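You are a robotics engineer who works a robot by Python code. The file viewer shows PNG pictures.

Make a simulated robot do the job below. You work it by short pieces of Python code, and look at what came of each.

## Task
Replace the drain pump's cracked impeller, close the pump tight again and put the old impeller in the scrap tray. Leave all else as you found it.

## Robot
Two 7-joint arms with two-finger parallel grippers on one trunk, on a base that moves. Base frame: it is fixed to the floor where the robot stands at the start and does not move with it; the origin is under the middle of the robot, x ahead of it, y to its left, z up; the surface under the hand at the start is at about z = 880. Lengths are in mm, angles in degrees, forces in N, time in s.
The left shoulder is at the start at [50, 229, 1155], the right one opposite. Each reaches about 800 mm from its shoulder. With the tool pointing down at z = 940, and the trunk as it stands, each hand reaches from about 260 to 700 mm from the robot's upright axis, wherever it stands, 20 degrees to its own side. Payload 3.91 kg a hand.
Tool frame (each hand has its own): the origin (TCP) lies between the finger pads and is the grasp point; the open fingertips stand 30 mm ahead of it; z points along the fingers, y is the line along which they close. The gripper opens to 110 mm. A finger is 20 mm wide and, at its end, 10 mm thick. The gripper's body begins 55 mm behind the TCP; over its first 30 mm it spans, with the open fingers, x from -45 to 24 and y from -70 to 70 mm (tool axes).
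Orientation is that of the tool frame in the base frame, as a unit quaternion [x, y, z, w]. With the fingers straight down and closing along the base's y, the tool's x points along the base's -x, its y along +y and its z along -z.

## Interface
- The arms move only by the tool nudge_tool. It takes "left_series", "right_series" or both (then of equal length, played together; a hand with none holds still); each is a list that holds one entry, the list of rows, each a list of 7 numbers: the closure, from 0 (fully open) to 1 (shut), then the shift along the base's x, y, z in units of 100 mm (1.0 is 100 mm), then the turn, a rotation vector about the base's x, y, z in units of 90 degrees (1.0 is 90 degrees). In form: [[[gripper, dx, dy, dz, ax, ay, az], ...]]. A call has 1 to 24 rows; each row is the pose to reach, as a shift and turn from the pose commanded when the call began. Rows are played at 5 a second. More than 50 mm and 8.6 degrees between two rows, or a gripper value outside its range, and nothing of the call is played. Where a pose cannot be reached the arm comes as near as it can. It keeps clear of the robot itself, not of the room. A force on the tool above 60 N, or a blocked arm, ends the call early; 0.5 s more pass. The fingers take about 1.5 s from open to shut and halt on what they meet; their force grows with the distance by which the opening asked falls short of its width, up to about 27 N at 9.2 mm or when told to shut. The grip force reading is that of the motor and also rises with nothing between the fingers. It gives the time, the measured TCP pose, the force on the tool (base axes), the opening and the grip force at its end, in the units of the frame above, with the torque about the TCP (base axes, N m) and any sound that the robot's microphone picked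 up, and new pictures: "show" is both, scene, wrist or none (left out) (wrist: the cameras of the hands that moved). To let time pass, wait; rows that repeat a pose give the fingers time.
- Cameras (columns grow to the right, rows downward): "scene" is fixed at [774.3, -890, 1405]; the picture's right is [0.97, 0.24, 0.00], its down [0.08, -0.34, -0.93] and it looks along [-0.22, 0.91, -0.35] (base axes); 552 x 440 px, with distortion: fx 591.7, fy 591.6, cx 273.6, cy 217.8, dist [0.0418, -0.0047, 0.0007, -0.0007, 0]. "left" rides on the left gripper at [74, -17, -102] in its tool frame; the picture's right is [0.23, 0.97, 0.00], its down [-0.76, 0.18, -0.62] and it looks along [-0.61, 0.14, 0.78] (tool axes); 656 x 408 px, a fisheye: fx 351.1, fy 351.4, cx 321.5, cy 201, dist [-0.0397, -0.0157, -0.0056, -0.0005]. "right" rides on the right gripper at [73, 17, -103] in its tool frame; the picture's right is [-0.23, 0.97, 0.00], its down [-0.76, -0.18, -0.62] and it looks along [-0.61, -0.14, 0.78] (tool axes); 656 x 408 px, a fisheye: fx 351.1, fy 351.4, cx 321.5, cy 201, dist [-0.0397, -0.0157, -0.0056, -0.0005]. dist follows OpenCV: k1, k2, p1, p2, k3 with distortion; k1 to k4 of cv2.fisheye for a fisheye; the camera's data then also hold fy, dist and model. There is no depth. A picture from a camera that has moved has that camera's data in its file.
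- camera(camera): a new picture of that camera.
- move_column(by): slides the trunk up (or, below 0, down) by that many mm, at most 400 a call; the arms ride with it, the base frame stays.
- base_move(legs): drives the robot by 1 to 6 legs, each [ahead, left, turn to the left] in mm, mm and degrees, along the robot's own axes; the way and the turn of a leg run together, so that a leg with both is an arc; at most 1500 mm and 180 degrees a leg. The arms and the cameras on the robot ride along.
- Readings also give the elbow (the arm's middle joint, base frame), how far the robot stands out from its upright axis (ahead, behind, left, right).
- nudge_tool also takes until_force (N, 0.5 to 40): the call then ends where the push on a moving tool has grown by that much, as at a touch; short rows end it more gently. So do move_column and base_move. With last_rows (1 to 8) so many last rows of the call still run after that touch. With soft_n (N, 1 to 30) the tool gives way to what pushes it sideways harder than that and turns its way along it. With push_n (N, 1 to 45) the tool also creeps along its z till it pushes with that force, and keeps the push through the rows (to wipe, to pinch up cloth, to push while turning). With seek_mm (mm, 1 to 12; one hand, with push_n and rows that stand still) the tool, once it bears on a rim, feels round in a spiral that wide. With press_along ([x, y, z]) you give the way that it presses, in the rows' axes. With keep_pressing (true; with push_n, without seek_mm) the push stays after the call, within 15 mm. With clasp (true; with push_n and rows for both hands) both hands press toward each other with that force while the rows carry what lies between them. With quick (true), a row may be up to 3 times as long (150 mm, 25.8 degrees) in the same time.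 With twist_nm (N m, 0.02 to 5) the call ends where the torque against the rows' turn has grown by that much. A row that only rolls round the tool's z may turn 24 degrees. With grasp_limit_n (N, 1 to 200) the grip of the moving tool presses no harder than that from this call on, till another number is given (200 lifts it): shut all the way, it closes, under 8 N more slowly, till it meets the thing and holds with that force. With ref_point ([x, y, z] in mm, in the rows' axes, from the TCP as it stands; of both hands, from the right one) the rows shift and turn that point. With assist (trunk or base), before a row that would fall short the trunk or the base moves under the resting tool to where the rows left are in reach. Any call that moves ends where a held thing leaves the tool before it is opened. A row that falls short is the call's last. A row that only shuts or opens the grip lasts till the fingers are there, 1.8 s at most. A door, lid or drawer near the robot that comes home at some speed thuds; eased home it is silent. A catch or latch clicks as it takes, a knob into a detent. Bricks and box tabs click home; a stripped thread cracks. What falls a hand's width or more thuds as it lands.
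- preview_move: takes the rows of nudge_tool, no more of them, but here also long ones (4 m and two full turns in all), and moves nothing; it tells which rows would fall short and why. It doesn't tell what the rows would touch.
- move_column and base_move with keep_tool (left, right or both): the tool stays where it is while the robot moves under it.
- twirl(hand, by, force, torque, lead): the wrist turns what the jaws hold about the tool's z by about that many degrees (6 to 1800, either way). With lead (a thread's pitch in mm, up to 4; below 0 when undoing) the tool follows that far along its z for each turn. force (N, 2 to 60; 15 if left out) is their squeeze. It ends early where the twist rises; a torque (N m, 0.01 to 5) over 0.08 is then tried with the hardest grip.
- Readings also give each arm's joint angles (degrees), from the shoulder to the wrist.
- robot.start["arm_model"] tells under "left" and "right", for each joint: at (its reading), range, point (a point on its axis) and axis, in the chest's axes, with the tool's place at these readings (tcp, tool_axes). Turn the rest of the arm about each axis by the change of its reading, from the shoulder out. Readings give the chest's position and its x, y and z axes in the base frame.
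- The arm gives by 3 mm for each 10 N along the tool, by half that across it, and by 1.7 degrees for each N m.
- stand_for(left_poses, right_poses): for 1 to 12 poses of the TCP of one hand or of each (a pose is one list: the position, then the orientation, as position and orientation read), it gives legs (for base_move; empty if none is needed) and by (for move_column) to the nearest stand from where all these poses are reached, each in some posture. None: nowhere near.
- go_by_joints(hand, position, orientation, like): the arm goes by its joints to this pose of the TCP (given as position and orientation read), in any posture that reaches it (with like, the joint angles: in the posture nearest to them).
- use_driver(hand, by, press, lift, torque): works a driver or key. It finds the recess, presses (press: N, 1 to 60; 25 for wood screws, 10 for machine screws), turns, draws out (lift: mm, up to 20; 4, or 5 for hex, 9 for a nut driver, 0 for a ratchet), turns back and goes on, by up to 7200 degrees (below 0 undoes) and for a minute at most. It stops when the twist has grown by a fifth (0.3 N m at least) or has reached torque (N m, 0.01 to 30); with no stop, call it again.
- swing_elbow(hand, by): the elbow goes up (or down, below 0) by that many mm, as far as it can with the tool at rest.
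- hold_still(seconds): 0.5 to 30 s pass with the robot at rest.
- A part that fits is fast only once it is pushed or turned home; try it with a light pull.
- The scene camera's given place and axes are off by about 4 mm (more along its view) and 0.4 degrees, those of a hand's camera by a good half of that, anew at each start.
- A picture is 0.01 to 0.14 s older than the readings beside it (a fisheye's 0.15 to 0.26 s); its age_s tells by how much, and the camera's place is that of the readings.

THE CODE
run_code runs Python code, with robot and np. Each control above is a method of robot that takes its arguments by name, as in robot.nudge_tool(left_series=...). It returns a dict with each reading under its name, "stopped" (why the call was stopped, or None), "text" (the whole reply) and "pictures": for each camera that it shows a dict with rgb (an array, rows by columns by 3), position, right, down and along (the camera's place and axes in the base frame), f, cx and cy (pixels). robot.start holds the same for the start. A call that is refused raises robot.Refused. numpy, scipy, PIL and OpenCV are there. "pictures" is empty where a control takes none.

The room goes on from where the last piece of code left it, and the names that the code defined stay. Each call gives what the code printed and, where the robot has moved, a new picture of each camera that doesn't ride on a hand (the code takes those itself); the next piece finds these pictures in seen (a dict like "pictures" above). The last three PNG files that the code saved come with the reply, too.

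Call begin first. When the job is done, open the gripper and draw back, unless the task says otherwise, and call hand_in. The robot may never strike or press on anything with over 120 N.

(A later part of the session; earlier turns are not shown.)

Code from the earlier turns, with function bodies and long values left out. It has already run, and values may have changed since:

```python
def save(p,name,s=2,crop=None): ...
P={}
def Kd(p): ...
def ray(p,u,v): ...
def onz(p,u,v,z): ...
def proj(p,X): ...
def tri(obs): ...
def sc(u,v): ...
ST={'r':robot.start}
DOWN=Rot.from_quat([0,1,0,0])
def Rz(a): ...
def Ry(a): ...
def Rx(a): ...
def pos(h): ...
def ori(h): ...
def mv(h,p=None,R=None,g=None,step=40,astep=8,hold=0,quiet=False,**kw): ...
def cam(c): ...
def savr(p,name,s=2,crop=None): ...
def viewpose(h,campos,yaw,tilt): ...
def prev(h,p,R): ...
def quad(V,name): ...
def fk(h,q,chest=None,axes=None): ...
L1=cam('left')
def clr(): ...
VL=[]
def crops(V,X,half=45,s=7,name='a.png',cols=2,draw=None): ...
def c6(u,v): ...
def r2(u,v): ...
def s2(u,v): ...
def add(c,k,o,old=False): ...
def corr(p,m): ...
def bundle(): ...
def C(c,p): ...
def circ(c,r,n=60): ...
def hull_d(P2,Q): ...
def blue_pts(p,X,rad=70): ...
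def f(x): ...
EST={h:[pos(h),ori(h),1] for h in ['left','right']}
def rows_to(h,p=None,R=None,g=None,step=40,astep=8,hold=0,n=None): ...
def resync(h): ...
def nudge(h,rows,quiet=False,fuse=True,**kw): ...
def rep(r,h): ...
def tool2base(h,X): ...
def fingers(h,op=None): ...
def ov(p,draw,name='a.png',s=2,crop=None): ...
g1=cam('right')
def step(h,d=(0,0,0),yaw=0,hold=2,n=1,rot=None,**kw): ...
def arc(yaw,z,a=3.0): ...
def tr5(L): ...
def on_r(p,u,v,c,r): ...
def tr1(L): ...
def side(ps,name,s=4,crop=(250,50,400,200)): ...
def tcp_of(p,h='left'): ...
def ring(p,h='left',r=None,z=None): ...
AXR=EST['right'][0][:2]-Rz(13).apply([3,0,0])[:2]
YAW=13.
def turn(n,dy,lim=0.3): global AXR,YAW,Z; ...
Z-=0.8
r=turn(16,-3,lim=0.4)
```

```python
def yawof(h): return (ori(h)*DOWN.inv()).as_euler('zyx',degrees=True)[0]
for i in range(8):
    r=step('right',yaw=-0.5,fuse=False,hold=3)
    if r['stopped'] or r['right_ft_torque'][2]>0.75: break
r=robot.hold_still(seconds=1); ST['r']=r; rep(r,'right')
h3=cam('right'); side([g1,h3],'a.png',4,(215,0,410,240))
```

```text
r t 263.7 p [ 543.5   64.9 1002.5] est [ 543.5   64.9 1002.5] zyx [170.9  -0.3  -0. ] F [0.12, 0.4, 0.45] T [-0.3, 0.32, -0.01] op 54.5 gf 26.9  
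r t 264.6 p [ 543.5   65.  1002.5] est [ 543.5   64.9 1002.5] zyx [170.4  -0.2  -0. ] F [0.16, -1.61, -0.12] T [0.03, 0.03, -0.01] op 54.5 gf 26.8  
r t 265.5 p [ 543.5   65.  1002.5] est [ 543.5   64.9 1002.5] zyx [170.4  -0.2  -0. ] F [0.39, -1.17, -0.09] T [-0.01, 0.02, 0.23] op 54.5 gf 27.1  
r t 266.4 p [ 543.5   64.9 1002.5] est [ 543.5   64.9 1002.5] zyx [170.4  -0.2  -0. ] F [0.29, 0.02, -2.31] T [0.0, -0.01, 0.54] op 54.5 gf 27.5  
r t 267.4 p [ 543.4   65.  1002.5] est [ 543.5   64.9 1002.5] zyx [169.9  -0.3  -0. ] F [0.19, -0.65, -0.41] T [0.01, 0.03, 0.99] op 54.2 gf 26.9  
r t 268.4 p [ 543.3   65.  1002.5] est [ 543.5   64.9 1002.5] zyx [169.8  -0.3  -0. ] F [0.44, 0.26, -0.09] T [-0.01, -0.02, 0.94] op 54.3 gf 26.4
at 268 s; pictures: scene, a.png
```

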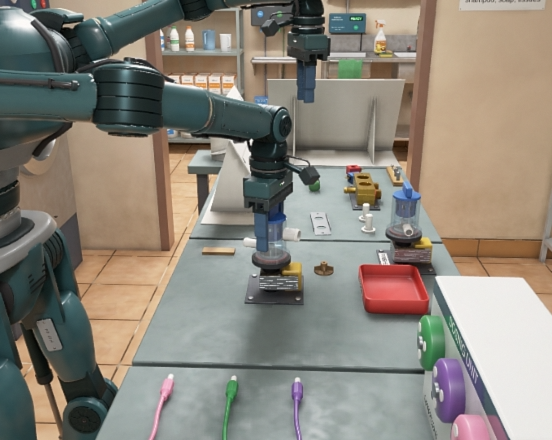

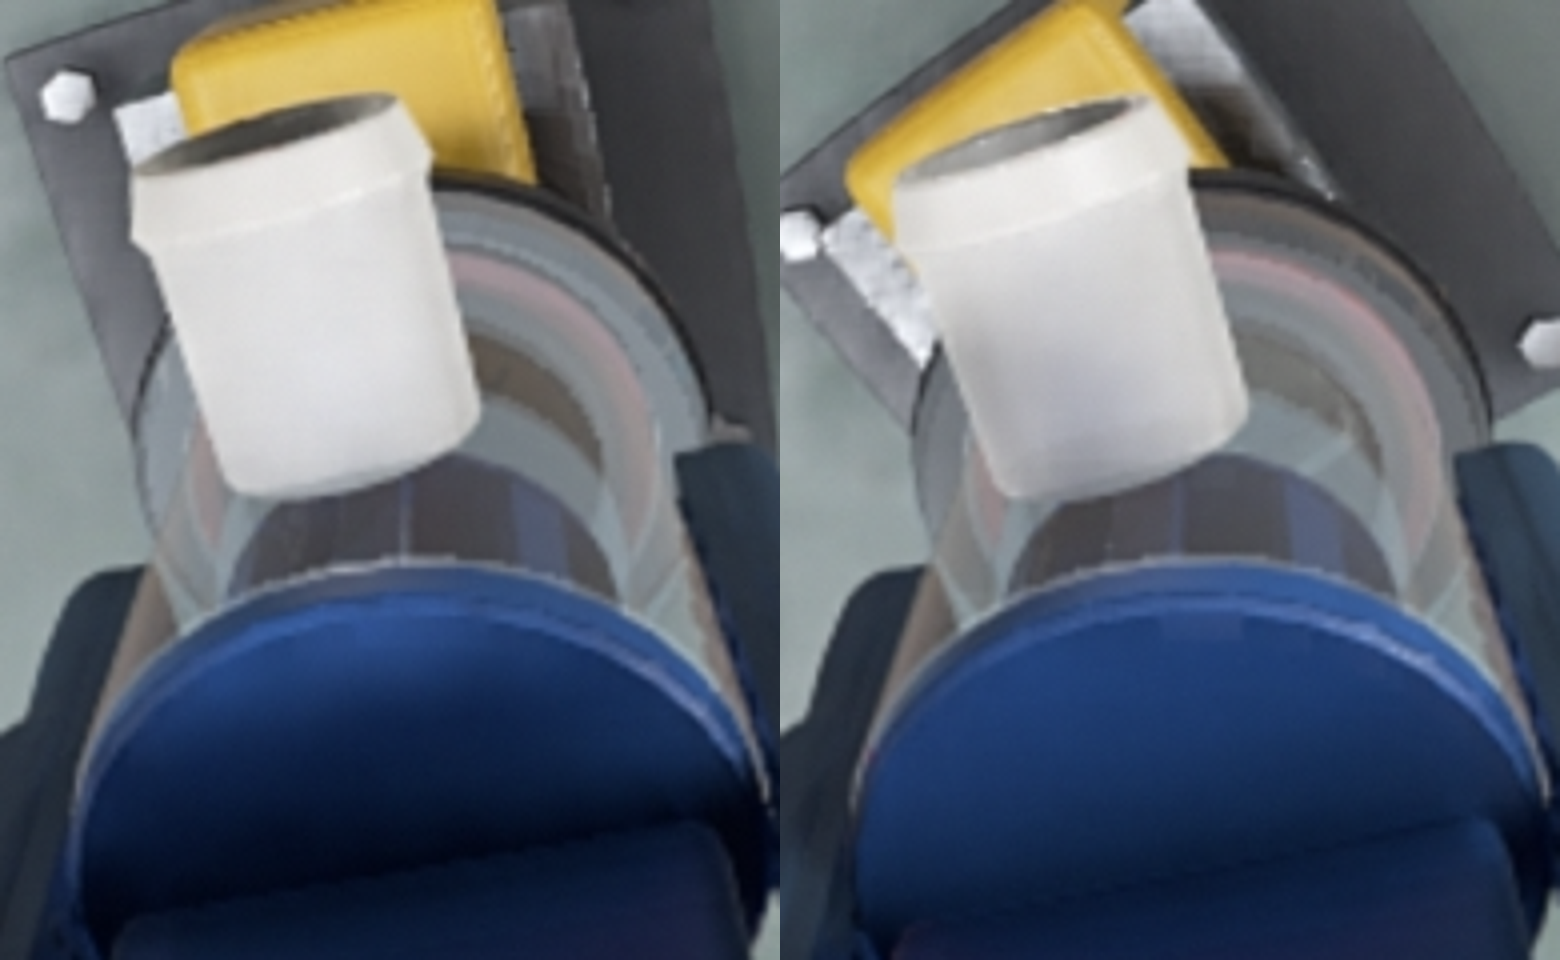

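```python
for i in range(12):
    r=step('right',yaw=0.5,fuse=False,hold=3)
    if r['stopped'] or r['right_ft_torque'][2]<-0.2: break
h4=cam('right'); side([h3,h4],'a.png',4,(215,0,410,240))
```

```text
r t 269.3 p [ 543.3   65.  1002.5] est [ 543.5   64.9 1002.5] zyx [169.8  -0.3  -0. ] F [0.36, 0.17, -0.15] T [-0.02, 0.02, 0.9] op 54.3 gf 27.2  
r t 270.2 p [ 543.3   65.  1002.5] est [ 543.5   64.9 1002.5] zyx [169.8  -0.3  -0. ] F [0.89, -0.12, 0.02] T [0.01, -0.01, 0.61] op 54.3 gf 26.7  
r t 271.1 p [ 543.3   65.  1002.5] est [ 543.5   64.9 1002.5] zyx [169.8  -0.3  -0. ] F [-0.09, 0.36, -0.01] T [0.03, 0.03, 0.31] op 54.3 gf 27.2  
r t 272.0 p [ 543.3   65.  1002.5] est [ 543.5   64.9 1002.5] zyx [169.8  -0.2  -0. ] F [-2.22, -1.05, 0.19] T [0.03, -0.02, 0.05] op 54.3 gf 26.2  
r t 272.9 p [ 543.3   65.  1002.5] est [ 543.5   64.9 1002.5] zyx [169.9  -0.2  -0. ] F [-2.74, -0.55, -0.47] T [-0.03, -0.02, -0.25] op 54.3 gf 27.0
at 273 s; pictures: scene, a.png
```

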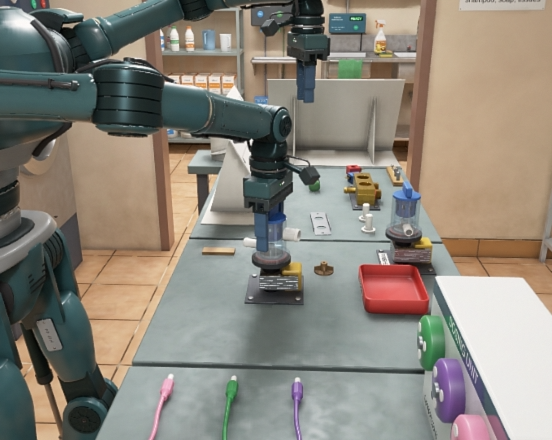

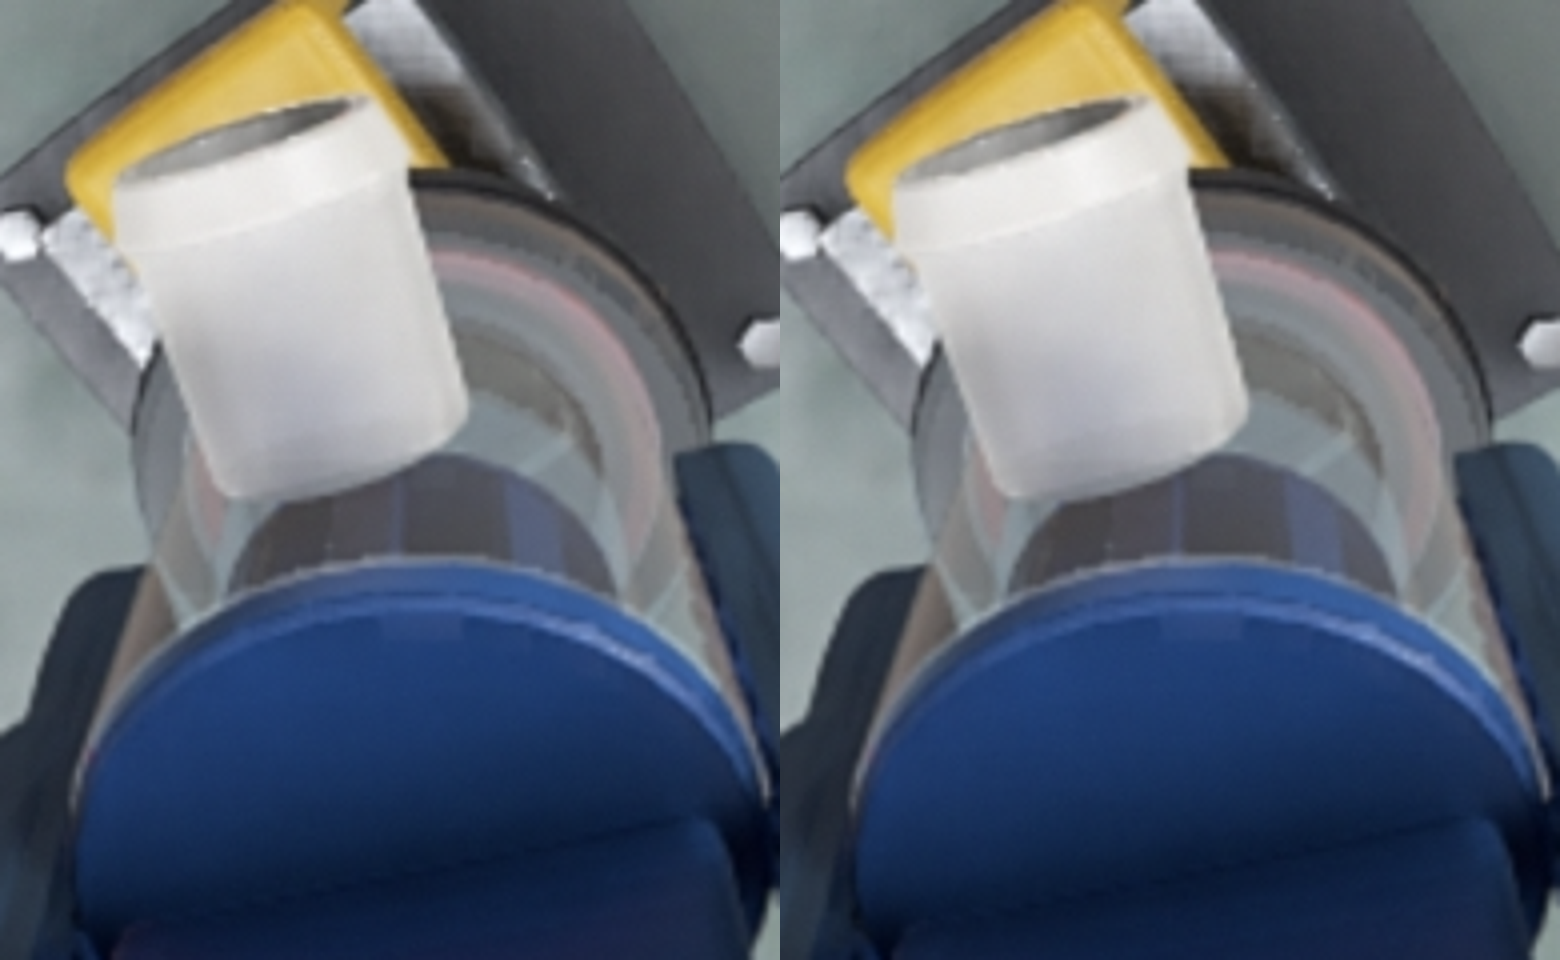

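```python
for i in range(6):
    r=step('right',yaw=-0.5,fuse=False,hold=3)
    if r['stopped'] or r['right_ft_torque'][2]>0.7: break
for i in range(6):
    r=step('right',yaw=0.5,fuse=False,hold=3)
    if r['right_ft_torque'][2]<0.2: break
mv('right',g=0.25,hold=6,fuse=False); resync('right')
r=step('right',(0,0,100),n=10,until_force=5)
h5=cam('right'); save(h5,'a.png'); 
S2=cam('scene'); side([P['scene'],S2],'s.png',8,(235,190,315,310))
```

```text
r t 273.8 p [ 543.3   65.  1002.5] est [ 543.5   64.9 1002.5] zyx [169.9  -0.2  -0. ] F [-3.15, -1.18, -0.08] T [0.05, -0.06, -0.22] op 54.3 gf 27.0  
r t 274.7 p [ 543.3   65.  1002.5] est [ 543.5   64.9 1002.5] zyx [169.9  -0.3  -0. ] F [-0.71, -0.05, -0.39] T [-0.02, -0.04, -0.01] op 54.3 gf 26.6  
r t 275.6 p [ 543.3   65.  1002.5] est [ 543.5   64.9 1002.5] zyx [169.8  -0.3  -0. ] F [0.39, -0.54, -0.2] T [-0.01, -0.02, 0.27] op 54.3 gf 27.1  
r t 276.5 p [ 543.3   65.  1002.5] est [ 543.5   64.9 1002.5] zyx [169.8  -0.3  -0. ] F [0.39, -0.1, 0.17] T [-0.02, 0.0, 0.56] op 54.3 gf 26.7  
r t 277.4 p [ 543.3   65.  1002.5] est [ 543.5   64.9 1002.5] zyx [169.8  -0.3  -0. ] F [0.83, -0.25, 0.22] T [0.0, 0.01, 0.83] op 54.3 gf 27.0  
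r t 278.3 p [ 543.3   65.  1002.5] est [ 543.5   64.9 1002.5] zyx [169.8  -0.3  -0. ] F [0.7, 0.28, -1.7] T [-0.01, -0.02, 0.64] op 54.3 gf 26.7  
r t 279.2 p [ 543.3   65.  1002.5] est [ 543.5   64.9 1002.5] zyx [169.8  -0.3  -0. ] F [0.29, 0.03, -2.92] T [0.02, 0.0, 0.6] op 54.3 gf 27.5  
r t 280.1 p [ 543.3   65.  1002.5] est [ 543.5   64.9 1002.5] zyx [169.8  -0.3  -0. ] F [-0.4, -0.3, -2.86] T [-0.01, -0.01, 0.31] op 54.3 gf 27.2  
r t 281.0 p [ 543.3   65.  1002.5] est [ 543.5   64.9 1002.5] zyx [169.8  -0.3  -0. ] F [-0.61, -0.02, -2.93] T [0.03, -0.02, 0.05] op 54.3 gf 26.7  
r t 283.0 p [ 543.3   65.  1002.5] est [ 543.5   64.9 1002.5] zyx [170.8  -0.2  -0.1] F [-0.14, 0.11, -0.18] T [0.02, -0.01, 0.0] op 82.4 gf 0.0  
r t 287.6 p [ 546.1   64.3 1102.5] est [ 544.7   64.6 1102.5] zyx [170.8  -0.1  -0.1] F [-0.24, -0.02, -0.39] T [-0.04, 0.02, -0.03] op 82.4 gf 0.0
at 288 s; pictures: scene, a.png, s.png
```

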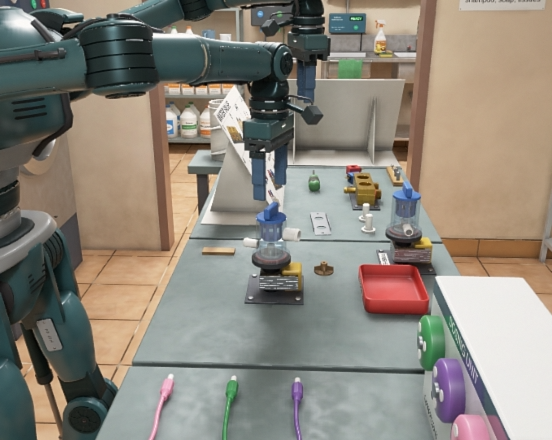

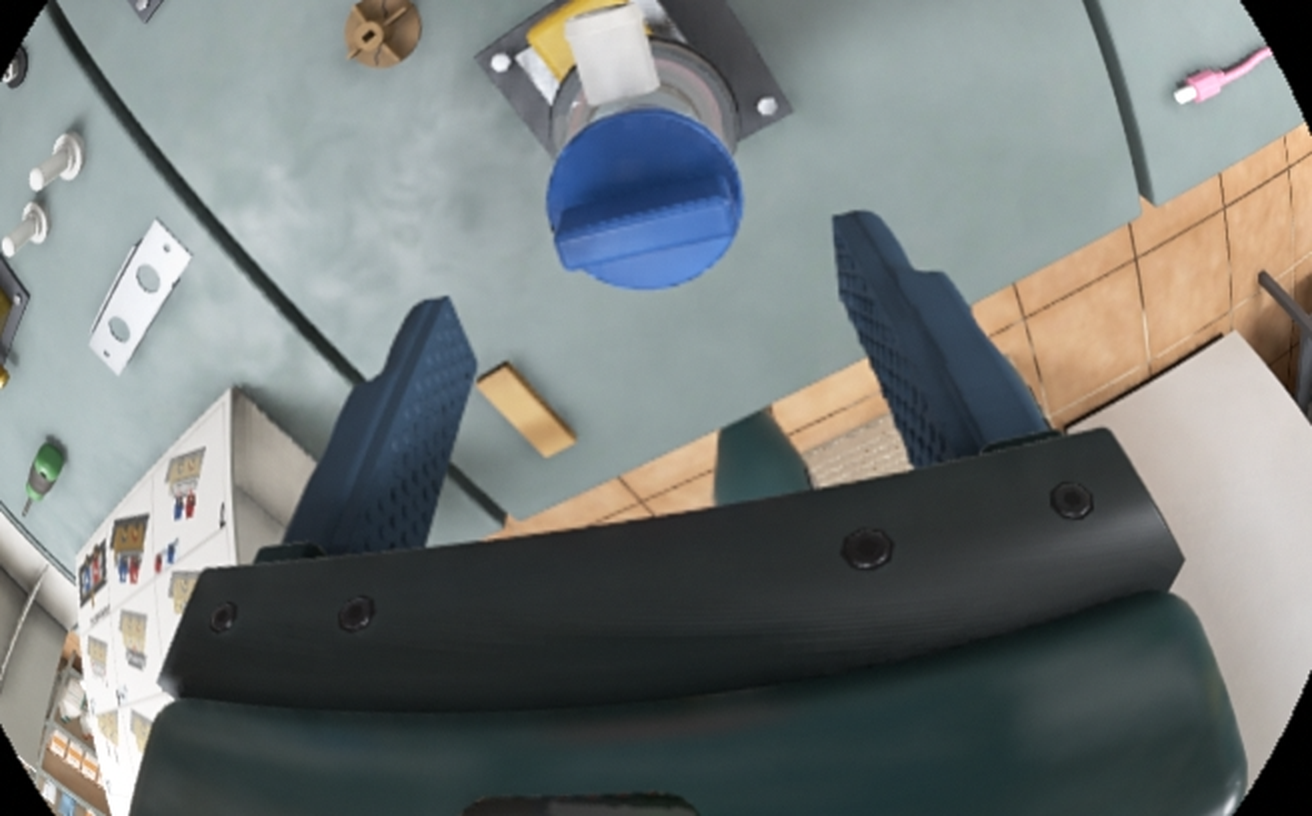

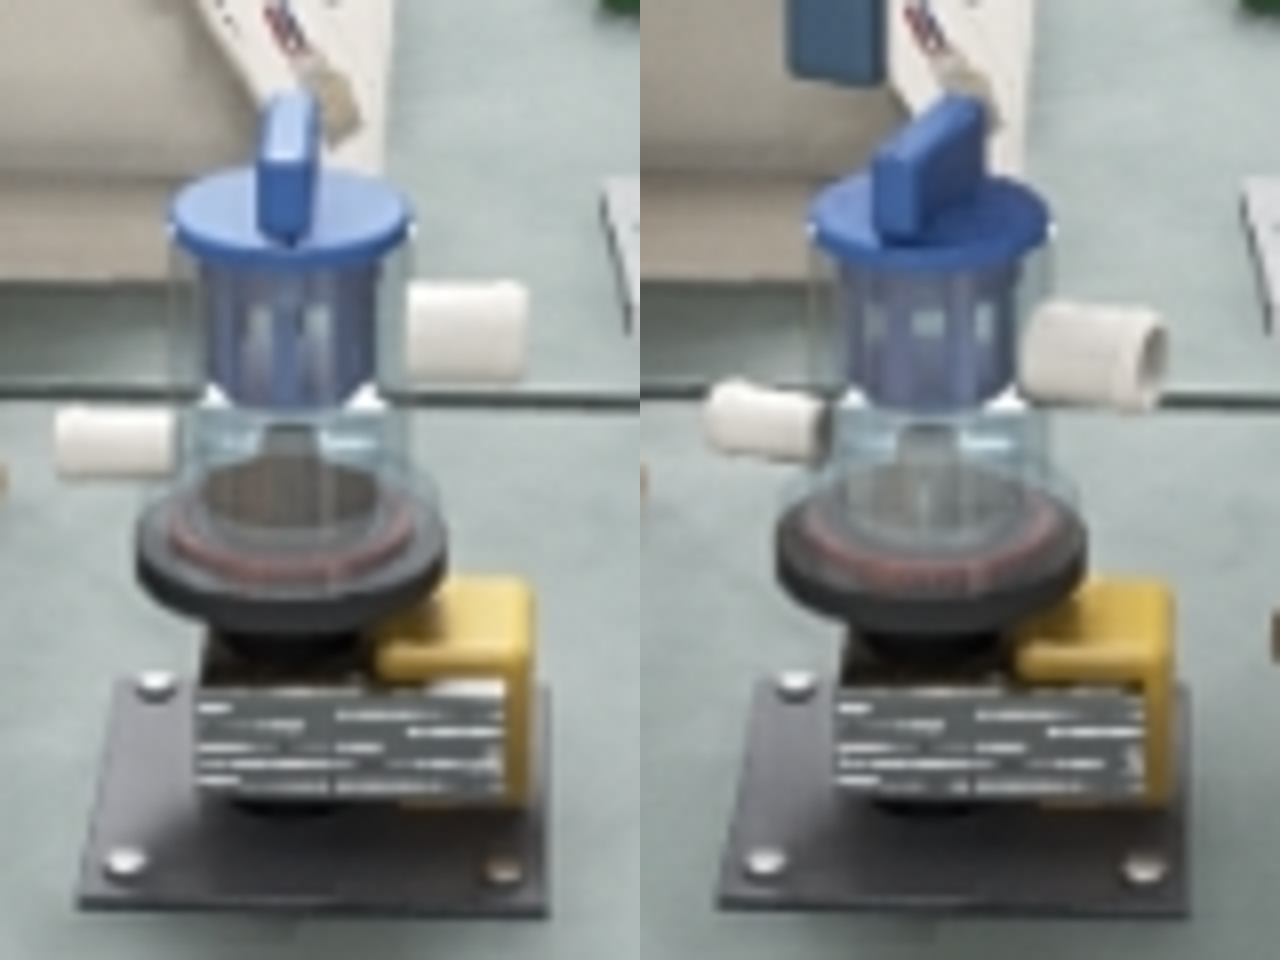

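```python
mv('right',[520,0,1140],Rz(-130)*DOWN,g=0.0)
mv('right',[470,-220,1200],Rz(-30)*DOWN)
mv('left',[630,170,1100],Rz(100.4)*DOWN,g=0.78); clr()
mv('left',[630,165,1000],hold=3); clr()
t0=cam('left')
q=C('left',L1)
for u,v in [(338,340),(352,402),(487,405),(483,296)]: print(onz(q,*s2(u,v),905))
print(onz(C('left',VL[0]),238,190,905),onz(C('left',VL[0]),351,192,905))
r=robot.swing_elbow(hand='left',by=30); ST['r']=r
mv('left',[629.8,165.1,940],step=15,hold=3); clr()
t1=cam('left'); ov(C('left',t1),[(circ([630,165.1,898.5],7,20),(0,255,0))],'a.png',s=4,crop=(180,20,460,280))
```

```text
r t 289.7 p [ 519.7   -0.5 1139.5] est [ 519.9   -0.2 1139.8] zyx [-129.8    0.2    0.1] F [-0.6, -0.2, 1.2] T [0.04, -0.01, 0.0] op 109.9 gf 0.1  
r t 292.8 p [ 469.7 -220.3 1200.5] est [ 469.9 -220.1 1200.1] zyx [-29.8  -0.1   0.1] F [1.2, 1.1, 0.4] T [-0.01, 0.0, 0.03] op 109.9 gf 0.1  
l t 295.0 p [ 630.2  167.7 1099.8] est [ 630.   169.5 1100. ] zyx [100.9   0.1   0.1] F [0.3, -0.3, -0.7] T [0.0, -0.02, -0.05] op 24.4 gf 0.0  
  elbow [367.3, 308.4, 1337.9] q [103.7, 14.4, -116.4, 56.7, -65.9, 79.0, -47.4] poster clr 179
l t 296.2 p [ 631.6  162.7 1000.6] est [ 630.3  164.6 1000.1] zyx [100.7   0.   -0. ] F [0.27, -0.09, -0.05] T [0.0, 0.02, -0.01] op 24.4 gf 0.2  
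  elbow [379.1, 299.4, 1284.7] q [93.3, 12.1, -118.2, 53.3, -70.1, 70.3, -47.5] poster clr 137
[760.05  24.1  905.  ]
[831.85  35.57 905.  ]
[804.75 171.37 905.  ]
[688.48 157.46 905.  ]
[713.06  15.56 905.  ] [686.99 145.57 905.  ]
l t 299.0 p [630.2 164.5 939.4] est [629.9 165.  939.9] zyx [100.7   0.   -0. ] F [-0.29, -0.01, -0.34] T [0.04, 0.0, -0.04] op 24.4 gf 0.1  
  elbow [384.0, 276.3, 1262.3] q [90.6, 7.4, -130.4, 48.0, -60.0, 61.7, -51.7] poster clr 129
at 299 s; pictures: scene, a.png
```

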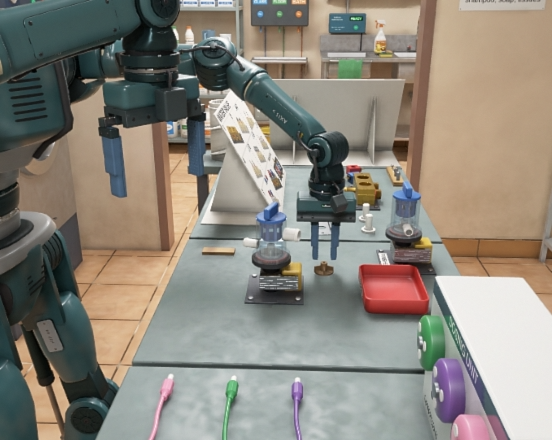

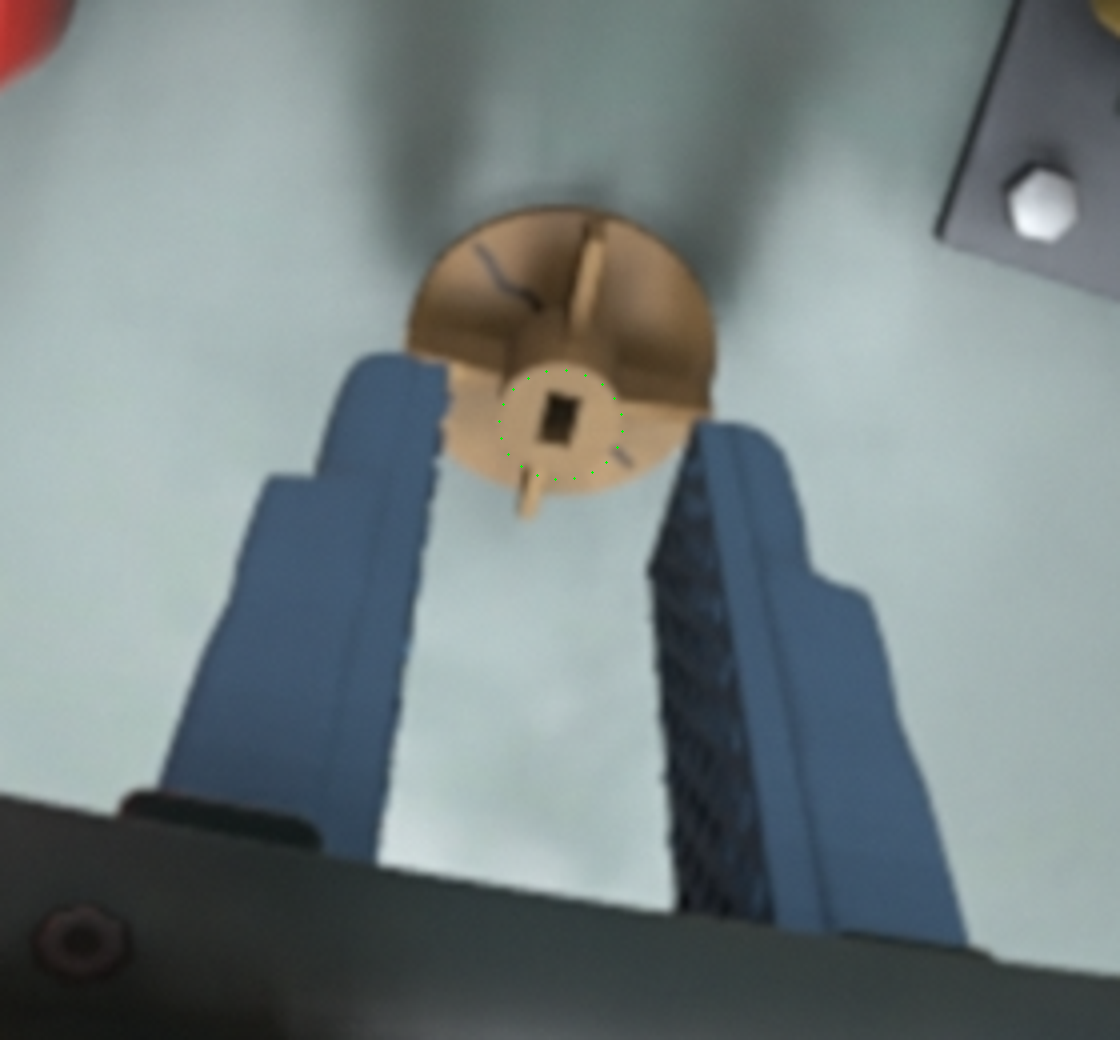

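```python
r=mv('left',[629.8,165.1,924],step=3,until_force=3,hold=1)
mv('left',g=1.0,hold=6,fuse=False)
step('left',(0,0,15),n=3,hold=0); mv('left',[640,170,1010],step=25,hold=1); clr()
t2=cam('left'); save(t2,'a.png')
for tilt in [0,15,25,35]:
    R=Rz(-8)*Ry(-tilt)*Rz(108)*DOWN
    p=np.array([742,105,897.])-R.apply([0,0,26])
    print(tilt,p); prev('left',p,R); print(robot.stand_for(left_poses=[[*map(float,p),*map(float,R.as_quat())]])['text'])
```

```text
l t 300.6 p [629.3 163.3 925.1] est [629.7 164.8 924.2] zyx [100.5  -0.4  -0. ] F [0.9, -0.5, 0.5] T [0.0, 0.03, 0.02] op 24.4 gf 0.1  
l t 302.4 p [629.3 163.4 925. ] est [629.7 164.8 924.2] zyx [100.5  -0.4  -0. ] F [0.03, -0.13, 0.08] T [0.01, 0.02, 0.0] op 12.5 gf 27.2  
l t 303.6 p [629.7 163.7 939.2] est [629.7 164.6 939.2] zyx [100.5  -0.4  -0. ] F [-0.5, -0.6, -0.5] T [0.02, -0.01, 0.05] op 12.5 gf 26.9  
l t 304.7 p [ 641.4  170.7 1011. ] est [ 640.2  170.1 1010.2] zyx [100.5  -0.2  -0.1] F [-0.7, 0.1, -0.2] T [0.0, 0.02, -0.02] op 12.5 gf 27.5  
  elbow [382.5, 290.4, 1290.2] q [95.2, 10.9, -121.4, 50.0, -65.5, 70.6, -51.0] poster clr 143
0 [742. 105. 923.]
left hand would fall short: row 5, 6, 7, 8, 9, 10, 11, 12 (row 5: the arm is stretched; short by 9.0 mm and 0.0 degrees; no clear posture reaches the last pose from here; it does with the base 200.0 mm ahead and 0.0 to the left; with assist the robot looks for a place from which the rows are in reach)
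legs: [[0.0, 0.0, -60.0]]
by: -100.0
15 [735.34 105.94 922.11]
left hand would fall short: row 8, 9, 10, 11, 12 (row 8: the arm is stretched; short by 5.0 mm and 0.0 degrees; no clear posture reaches the last pose from here; it does with the base 100.0 mm ahead and 0.0 to the left; with assist the robot looks for a place from which the rows are in reach)
legs: [[0.0, -75.0, 0.0], [0.0, 0.0, -30.0]]
by: -100.0
25 [731.12 106.53 920.56]
every row is in reach
legs: [[0.0, 0.0, -30.0]]
by: -100.0
35 [727.23 107.08 918.3 ]
every row is in reach
legs: [[0.0, 0.0, -30.0]]
by: 0.0
at 305 s; pictures: scene, a.png
```

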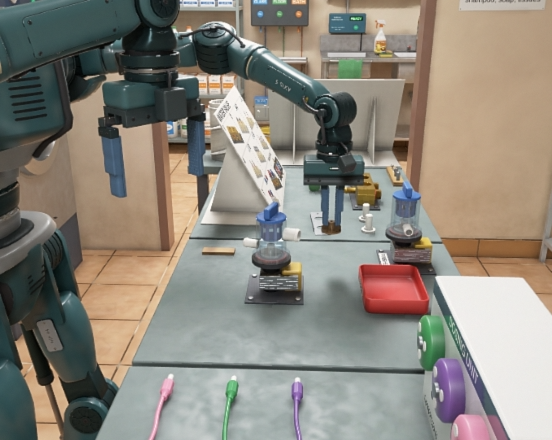

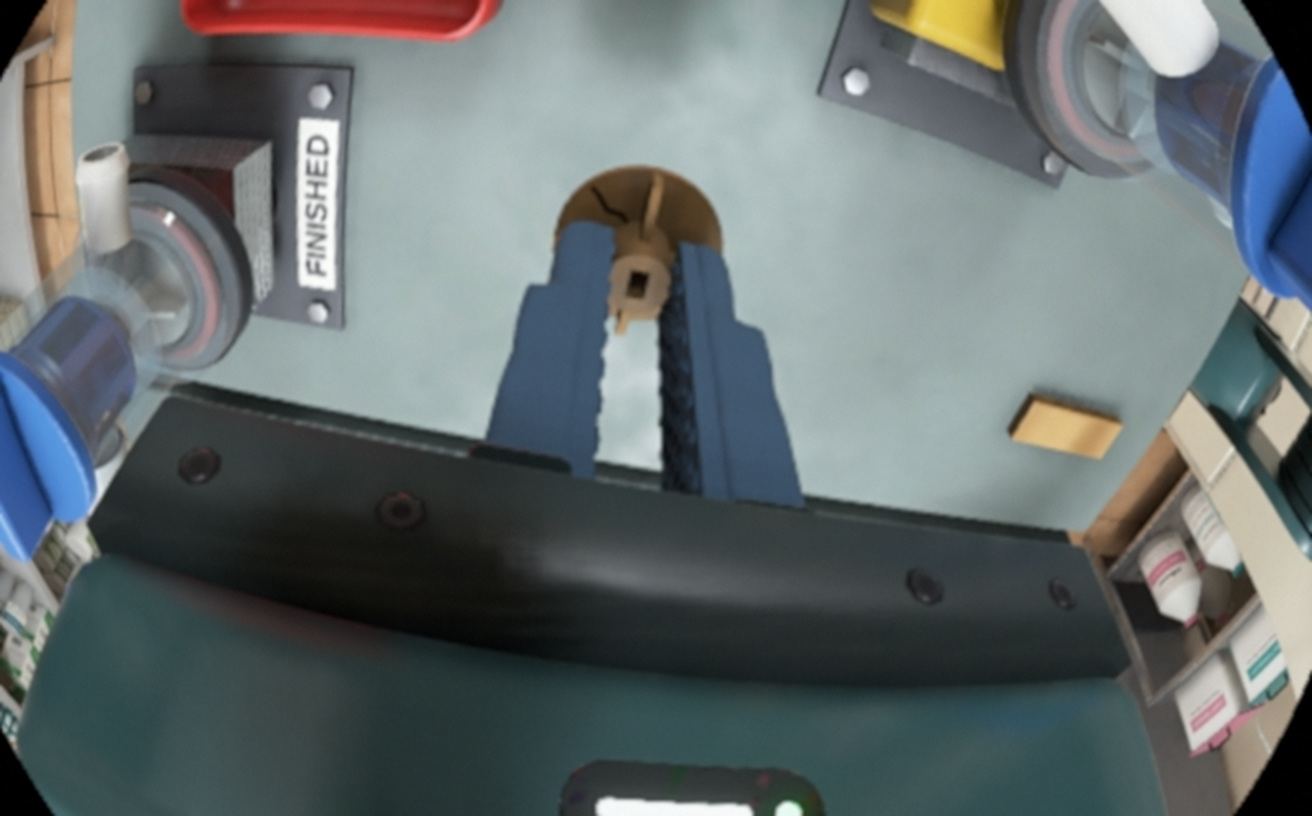

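```python
RT=Rz(-8)*Ry(-30)*Rz(108)*DOWN
PTR=np.array([752,108,900.])-RT.apply([0,0,26]); print(PTR); prev('left',PTR-[0,0,5],RT)
mv('left',[700,135,1020],Rz(-8)*Ry(-20)*Rz(108)*DOWN,step=20); clr()
mv('left',PTR+[0,0,45],RT,step=15,hold=2,until_force=5); clr()
t3=cam('left'); save(t3,'a.png'); save(cam('scene'),'s.png',4,(220,130,460,330))
```

```text
[739.13 109.81 922.52]
every row is in reach
l t 306.0 p [ 701.4  135.1 1020.3] est [ 700.2  135.  1020. ] zyx [ 99.6 -20.   -2.8] F [0.9, -0.2, -0.6] T [-0.01, 0.03, -0.02] op 12.5 gf 27.5  
  elbow [383.2, 279.6, 1297.6] q [95.6, 8.3, -122.2, 50.8, -74.9, 51.9, -43.5] poster clr 150
l t 309.4 p [738.3 108.4 967.5] est [739.  109.6 967.5] zyx [ 98.7 -29.8  -4.6] F [0.13, -0.43, -0.26] T [0.03, -0.05, -0.02] op 12.5 gf 27.3  
  elbow [387.6, 235.5, 1240.6] q [85.8, 0.4, -123.2, 36.7, -79.8, 39.7, -43.4] poster clr 139
at 309 s; pictures: scene, a.png, s.png
```

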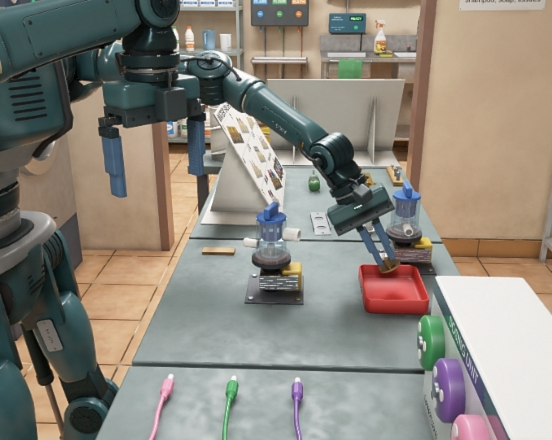

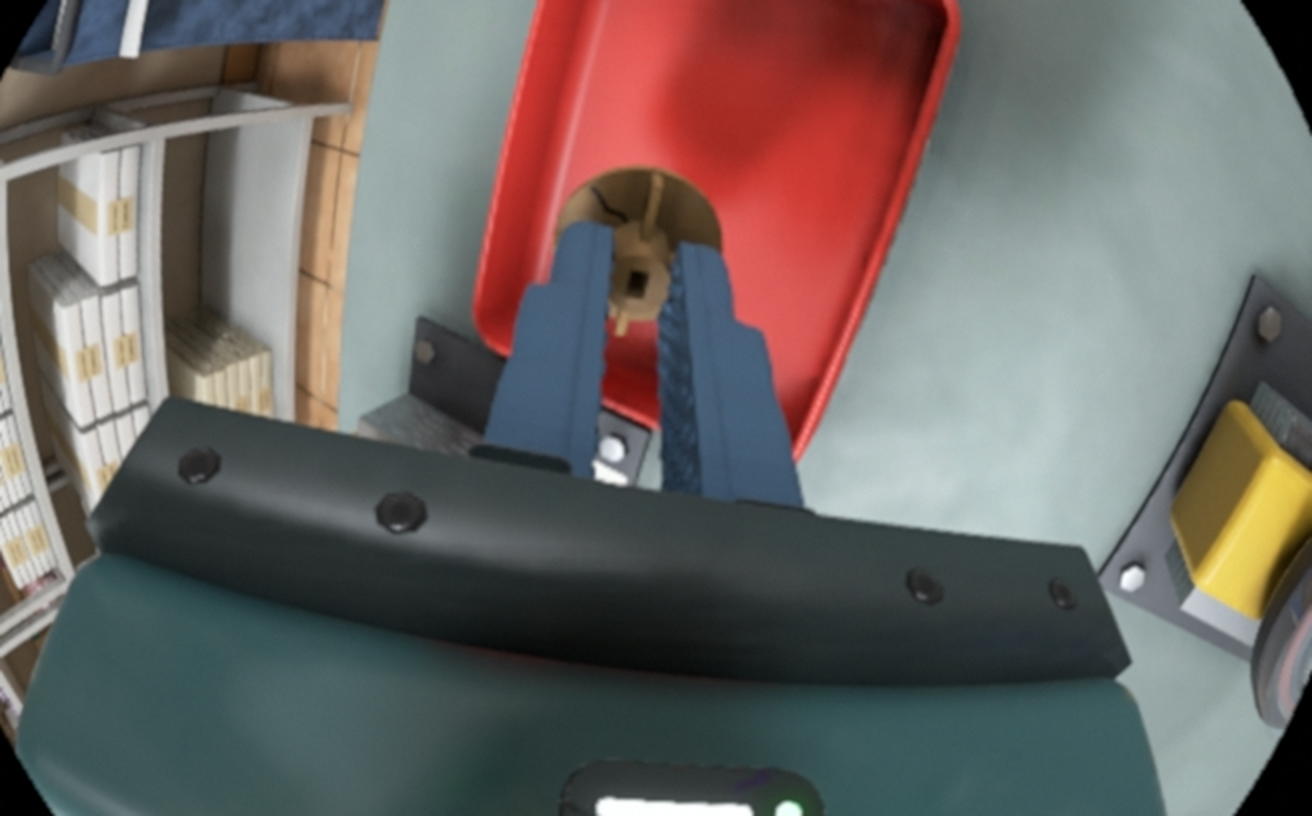

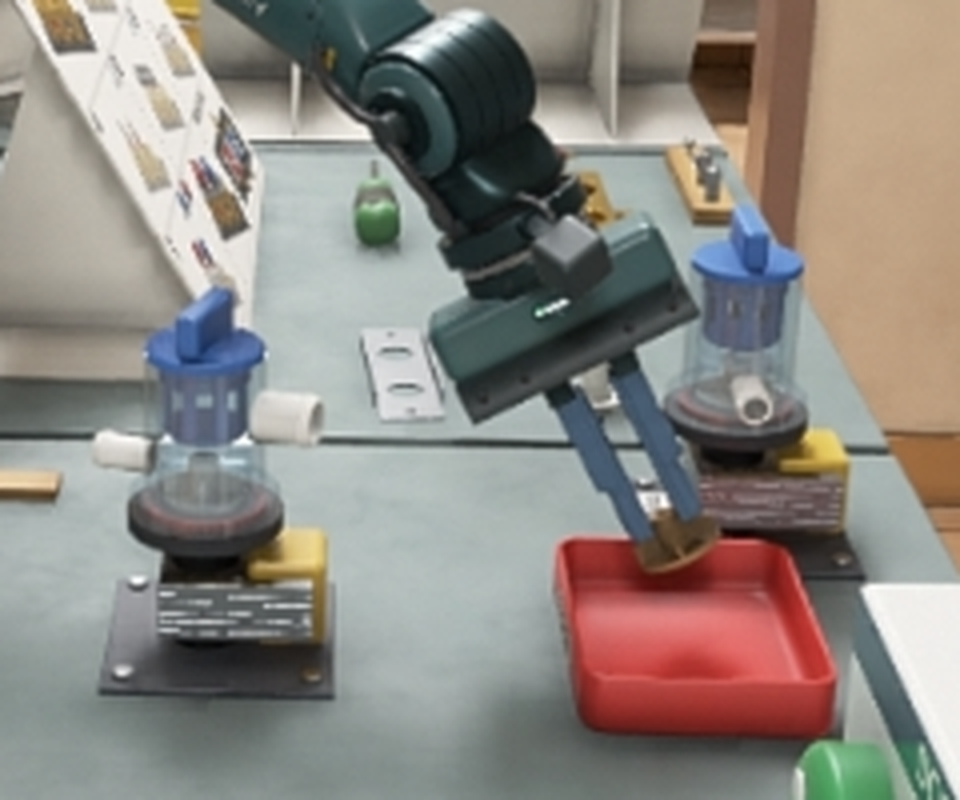

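```python
mv('left',PTR+[0,0,20],RT,step=6,until_force=3)
r=mv('left',PTR+[0,0,-2],RT,step=1.5,until_force=1.8); clr()
save(cam('scene'),'s.png',4,(220,130,460,330))
if r['stopped']:
    for g in [0.88,0.84,0.78]: mv('left',g=g,hold=2,fuse=False)
    r=robot.hold_still(seconds=.8); ST['r']=r; rep(r,'left')
t4=cam('left'); save(t4,'a.png')
```

```text
l t 310.8 p [739.4 109.5 943.2] est [739.2 109.8 942.6] zyx [ 98.7 -29.8  -4.6] F [0.3, -0.8, 0.3] T [0.0, 0.03, 0.03] op 12.5 gf 27.0  
l t 313.2 p [739.7 109.4 931.9] est [739.7 109.4 931.9] zyx [ 98.7 -29.8  -4.6] F [0.0, -0.5, 0.0] T [0.01, 0.04, 0.01] op 12.5 gf 27.1 stopped in row 9 (left hand): the force on the tool changed by as much as was asked; the commanded pose now lies on the row's line, as far along as the tool got ["stopped in row 9 (left hand): the force on the tool changed by as much as was asked; the commanded pose now lies on the row's line, as far along as the tool got"]
  elbow [378.0, 217.2, 1207.6] q [79.5, -3.0, -121.6, 27.1, -78.8, 38.3, -49.2] poster clr 138
l t 313.9 p [738.6 109.2 932.5] est [739.7 109.4 931.9] zyx [ 98.7 -29.8  -4.6] F [0.37, -0.11, 0.12] T [0.0, 0.02, 0.0] op 13.5 gf 0.1  
l t 314.7 p [738.5 109.1 932.4] est [739.7 109.4 931.9] zyx [ 98.7 -29.8  -4.6] F [-0.39, 0.21, -0.15] T [0.0, -0.04, -0.01] op 17.9 gf 0.0  
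l t 315.7 p [738.5 109.1 932.5] est [739.7 109.4 931.9] zyx [ 98.7 -29.8  -4.6] F [0.07, 0.03, 0.02] T [-0.01, -0.03, 0.0] op 24.5 gf 0.0  
l t 316.5 p [738.5 109.1 932.5] est [739.7 109.4 931.9] zyx [ 98.7 -29.8  -4.6] F [-0.18, 0.14, 0.38] T [0.03, -0.01, 0.04] op 24.5 gf 0.1
at 317 s; pictures: scene, s.png, a.png
```

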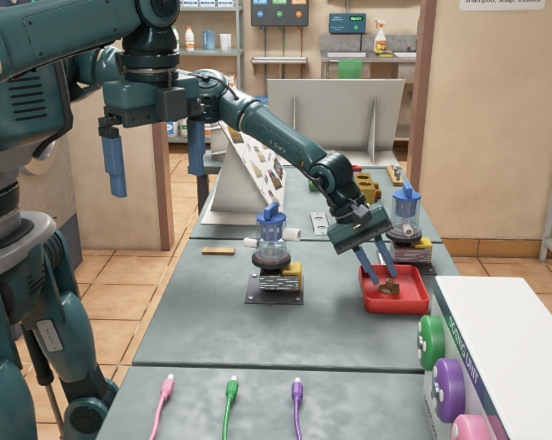

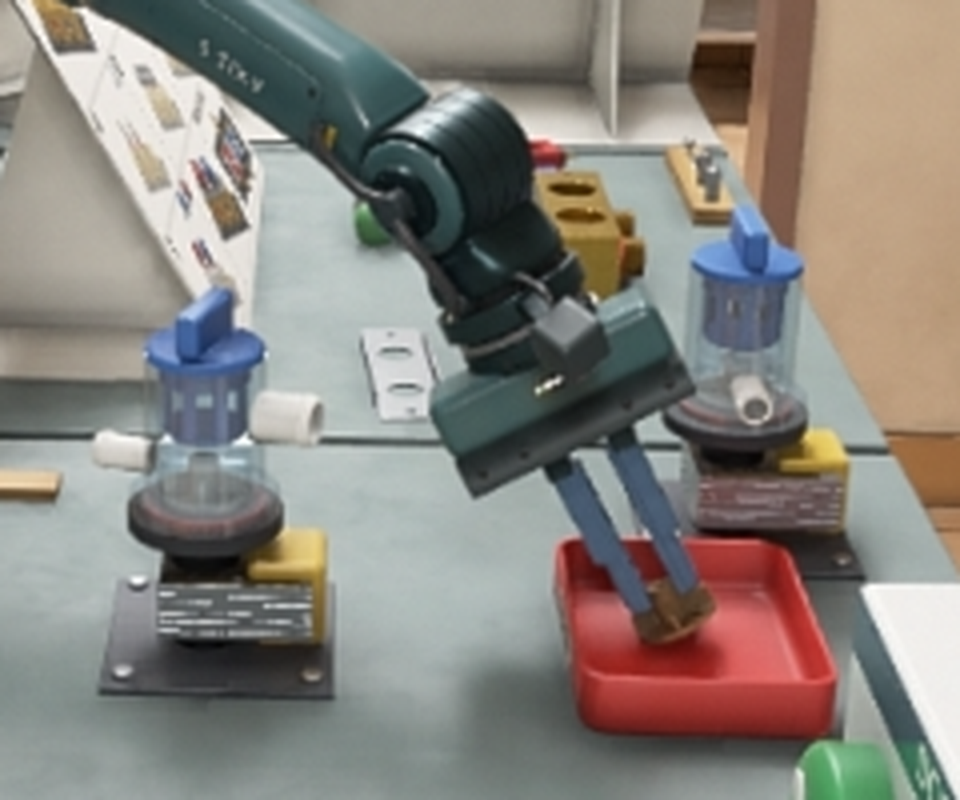

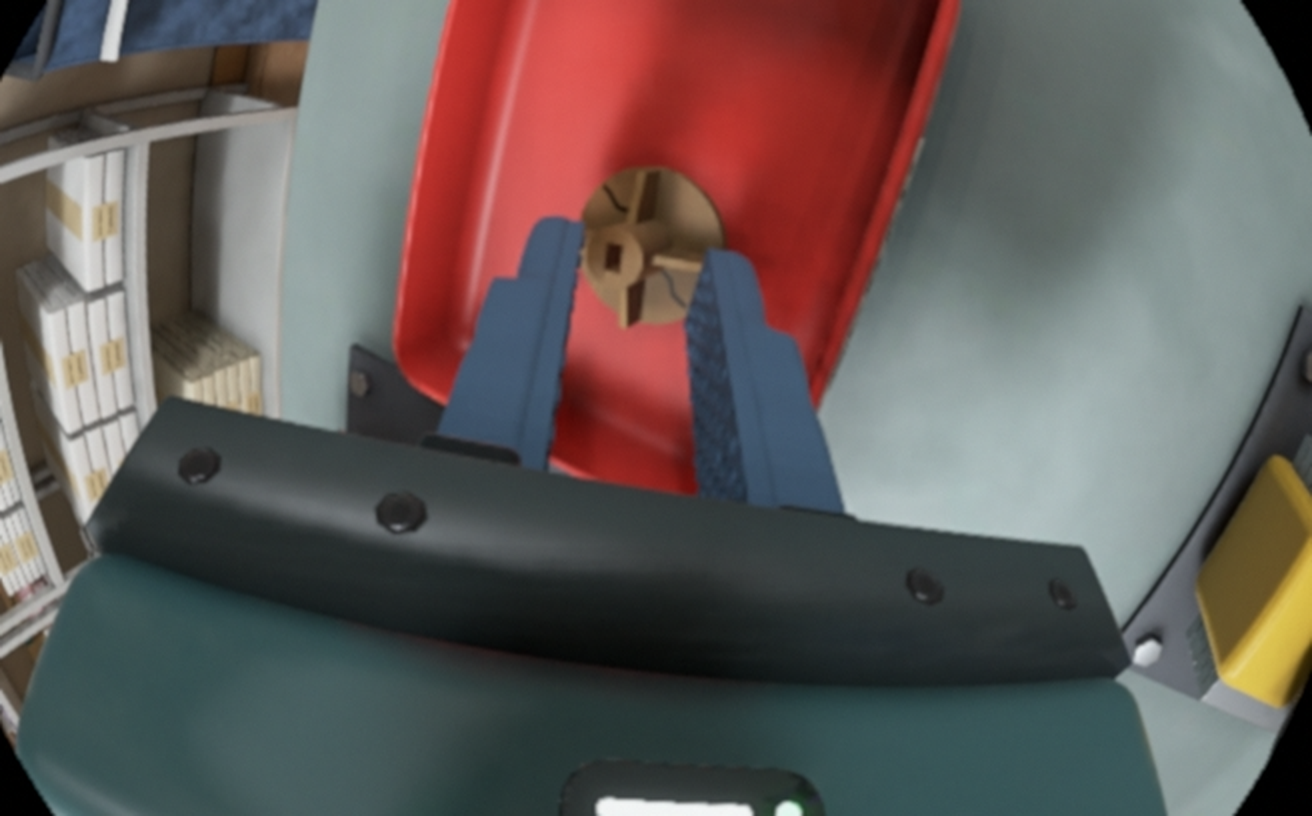

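```python
mv('left',[725,115,990],step=15,until_force=5)
mv('left',[670,150,1100],Rz(-8)*Ry(-10)*Rz(108)*DOWN,step=25); clr()
mv('left',[520,260,1270],Rz(10)*DOWN,g=0.0,hold=3); clr()
f1=cam('left'); save(f1,'b.png')
p,R=viewpose('right',(390,-100,1075),50,38)
mv('right',[p[0]-20,p[1]-40,1160],R); mv('right',p,R,step=20,hold=3,until_force=6)
f2=cam('right'); c=proj(f2,[547,65,975])[0]
savr(f2,'a.png',5,(int(c[0]-110),max(0,int(c[1]-110)),int(c[0]+110),int(c[1]+110)))
mv('right',[p[0]-30,p[1]-50,1160],R); mv('right',[440,-230,1260],DOWN,hold=3)
S3=cam('scene'); side([P['scene'],S3],'s.png',2,(120,60,500,440))
```

```text
l t 319.3 p [724.4 114.8 987.8] est [724.7 114.9 988.9] zyx [ 98.7 -29.8  -4.6] F [0.1, 0.4, 0.3] T [0.01, 0.01, 0.0] op 24.5 gf 0.1  
l t 321.1 p [ 669.1  150.5 1101.5] est [ 669.7  150.2 1100.5] zyx [ 99.9 -10.2  -1.7] F [0.2, 0.2, 0.1] T [-0.05, 0.0, -0.01] op 24.5 gf 0.1  
  elbow [373.2, 295.9, 1332.7] q [103.5, 11.8, -117.2, 53.9, -68.8, 69.7, -47.4] poster clr 178
l t 324.1 p [ 521.1  260.5 1268.2] est [ 520.3  260.1 1269.6] zyx [ 9.9 -0.1  0. ] F [-0.05, 0.29, 0.08] T [0.01, -0.01, 0.03] op 109.8 gf 0.1  
  elbow [276.1, 423.7, 1403.8] q [123.1, 39.7, -106.1, 83.6, -65.9, 98.5, -133.1] poster clr 228
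r t 326.7 p [ 459.4  -57.6 1159.5] est [ 460.5  -58.1 1159.9] zyx [ 57.  -23.3  31.1] F [0.7, -0.3, -0.4] T [-0.04, -0.02, 0.03] op 109.9 gf 0.1  
r t 332.6 p [ 480.2  -19.4 1039.4] est [ 480.7  -18.5 1038.9] zyx [ 56.6 -23.3  30.8] F [0.11, 0.01, -0.32] T [-0.01, 0.02, -0.03] op 109.9 gf 0.0  
r t 333.9 p [ 449.2  -68.3 1163.1] est [ 450.5  -68.3 1160.5] zyx [ 56.8 -23.1  31.1] F [0.1, -0.2, -0.3] T [-0.02, -0.03, -0.01] op 109.9 gf 0.1  
r t 336.1 p [ 438.5 -229.9 1257.4] est [ 439.8 -230.  1259.6] zyx [-0.1  0.  -0.1] F [-0.11, -0.38, 0.11] T [0.0, -0.03, 0.0] op 109.9 gf 0.0
at 336 s; pictures: scene, b.png, a.png, s.png
```

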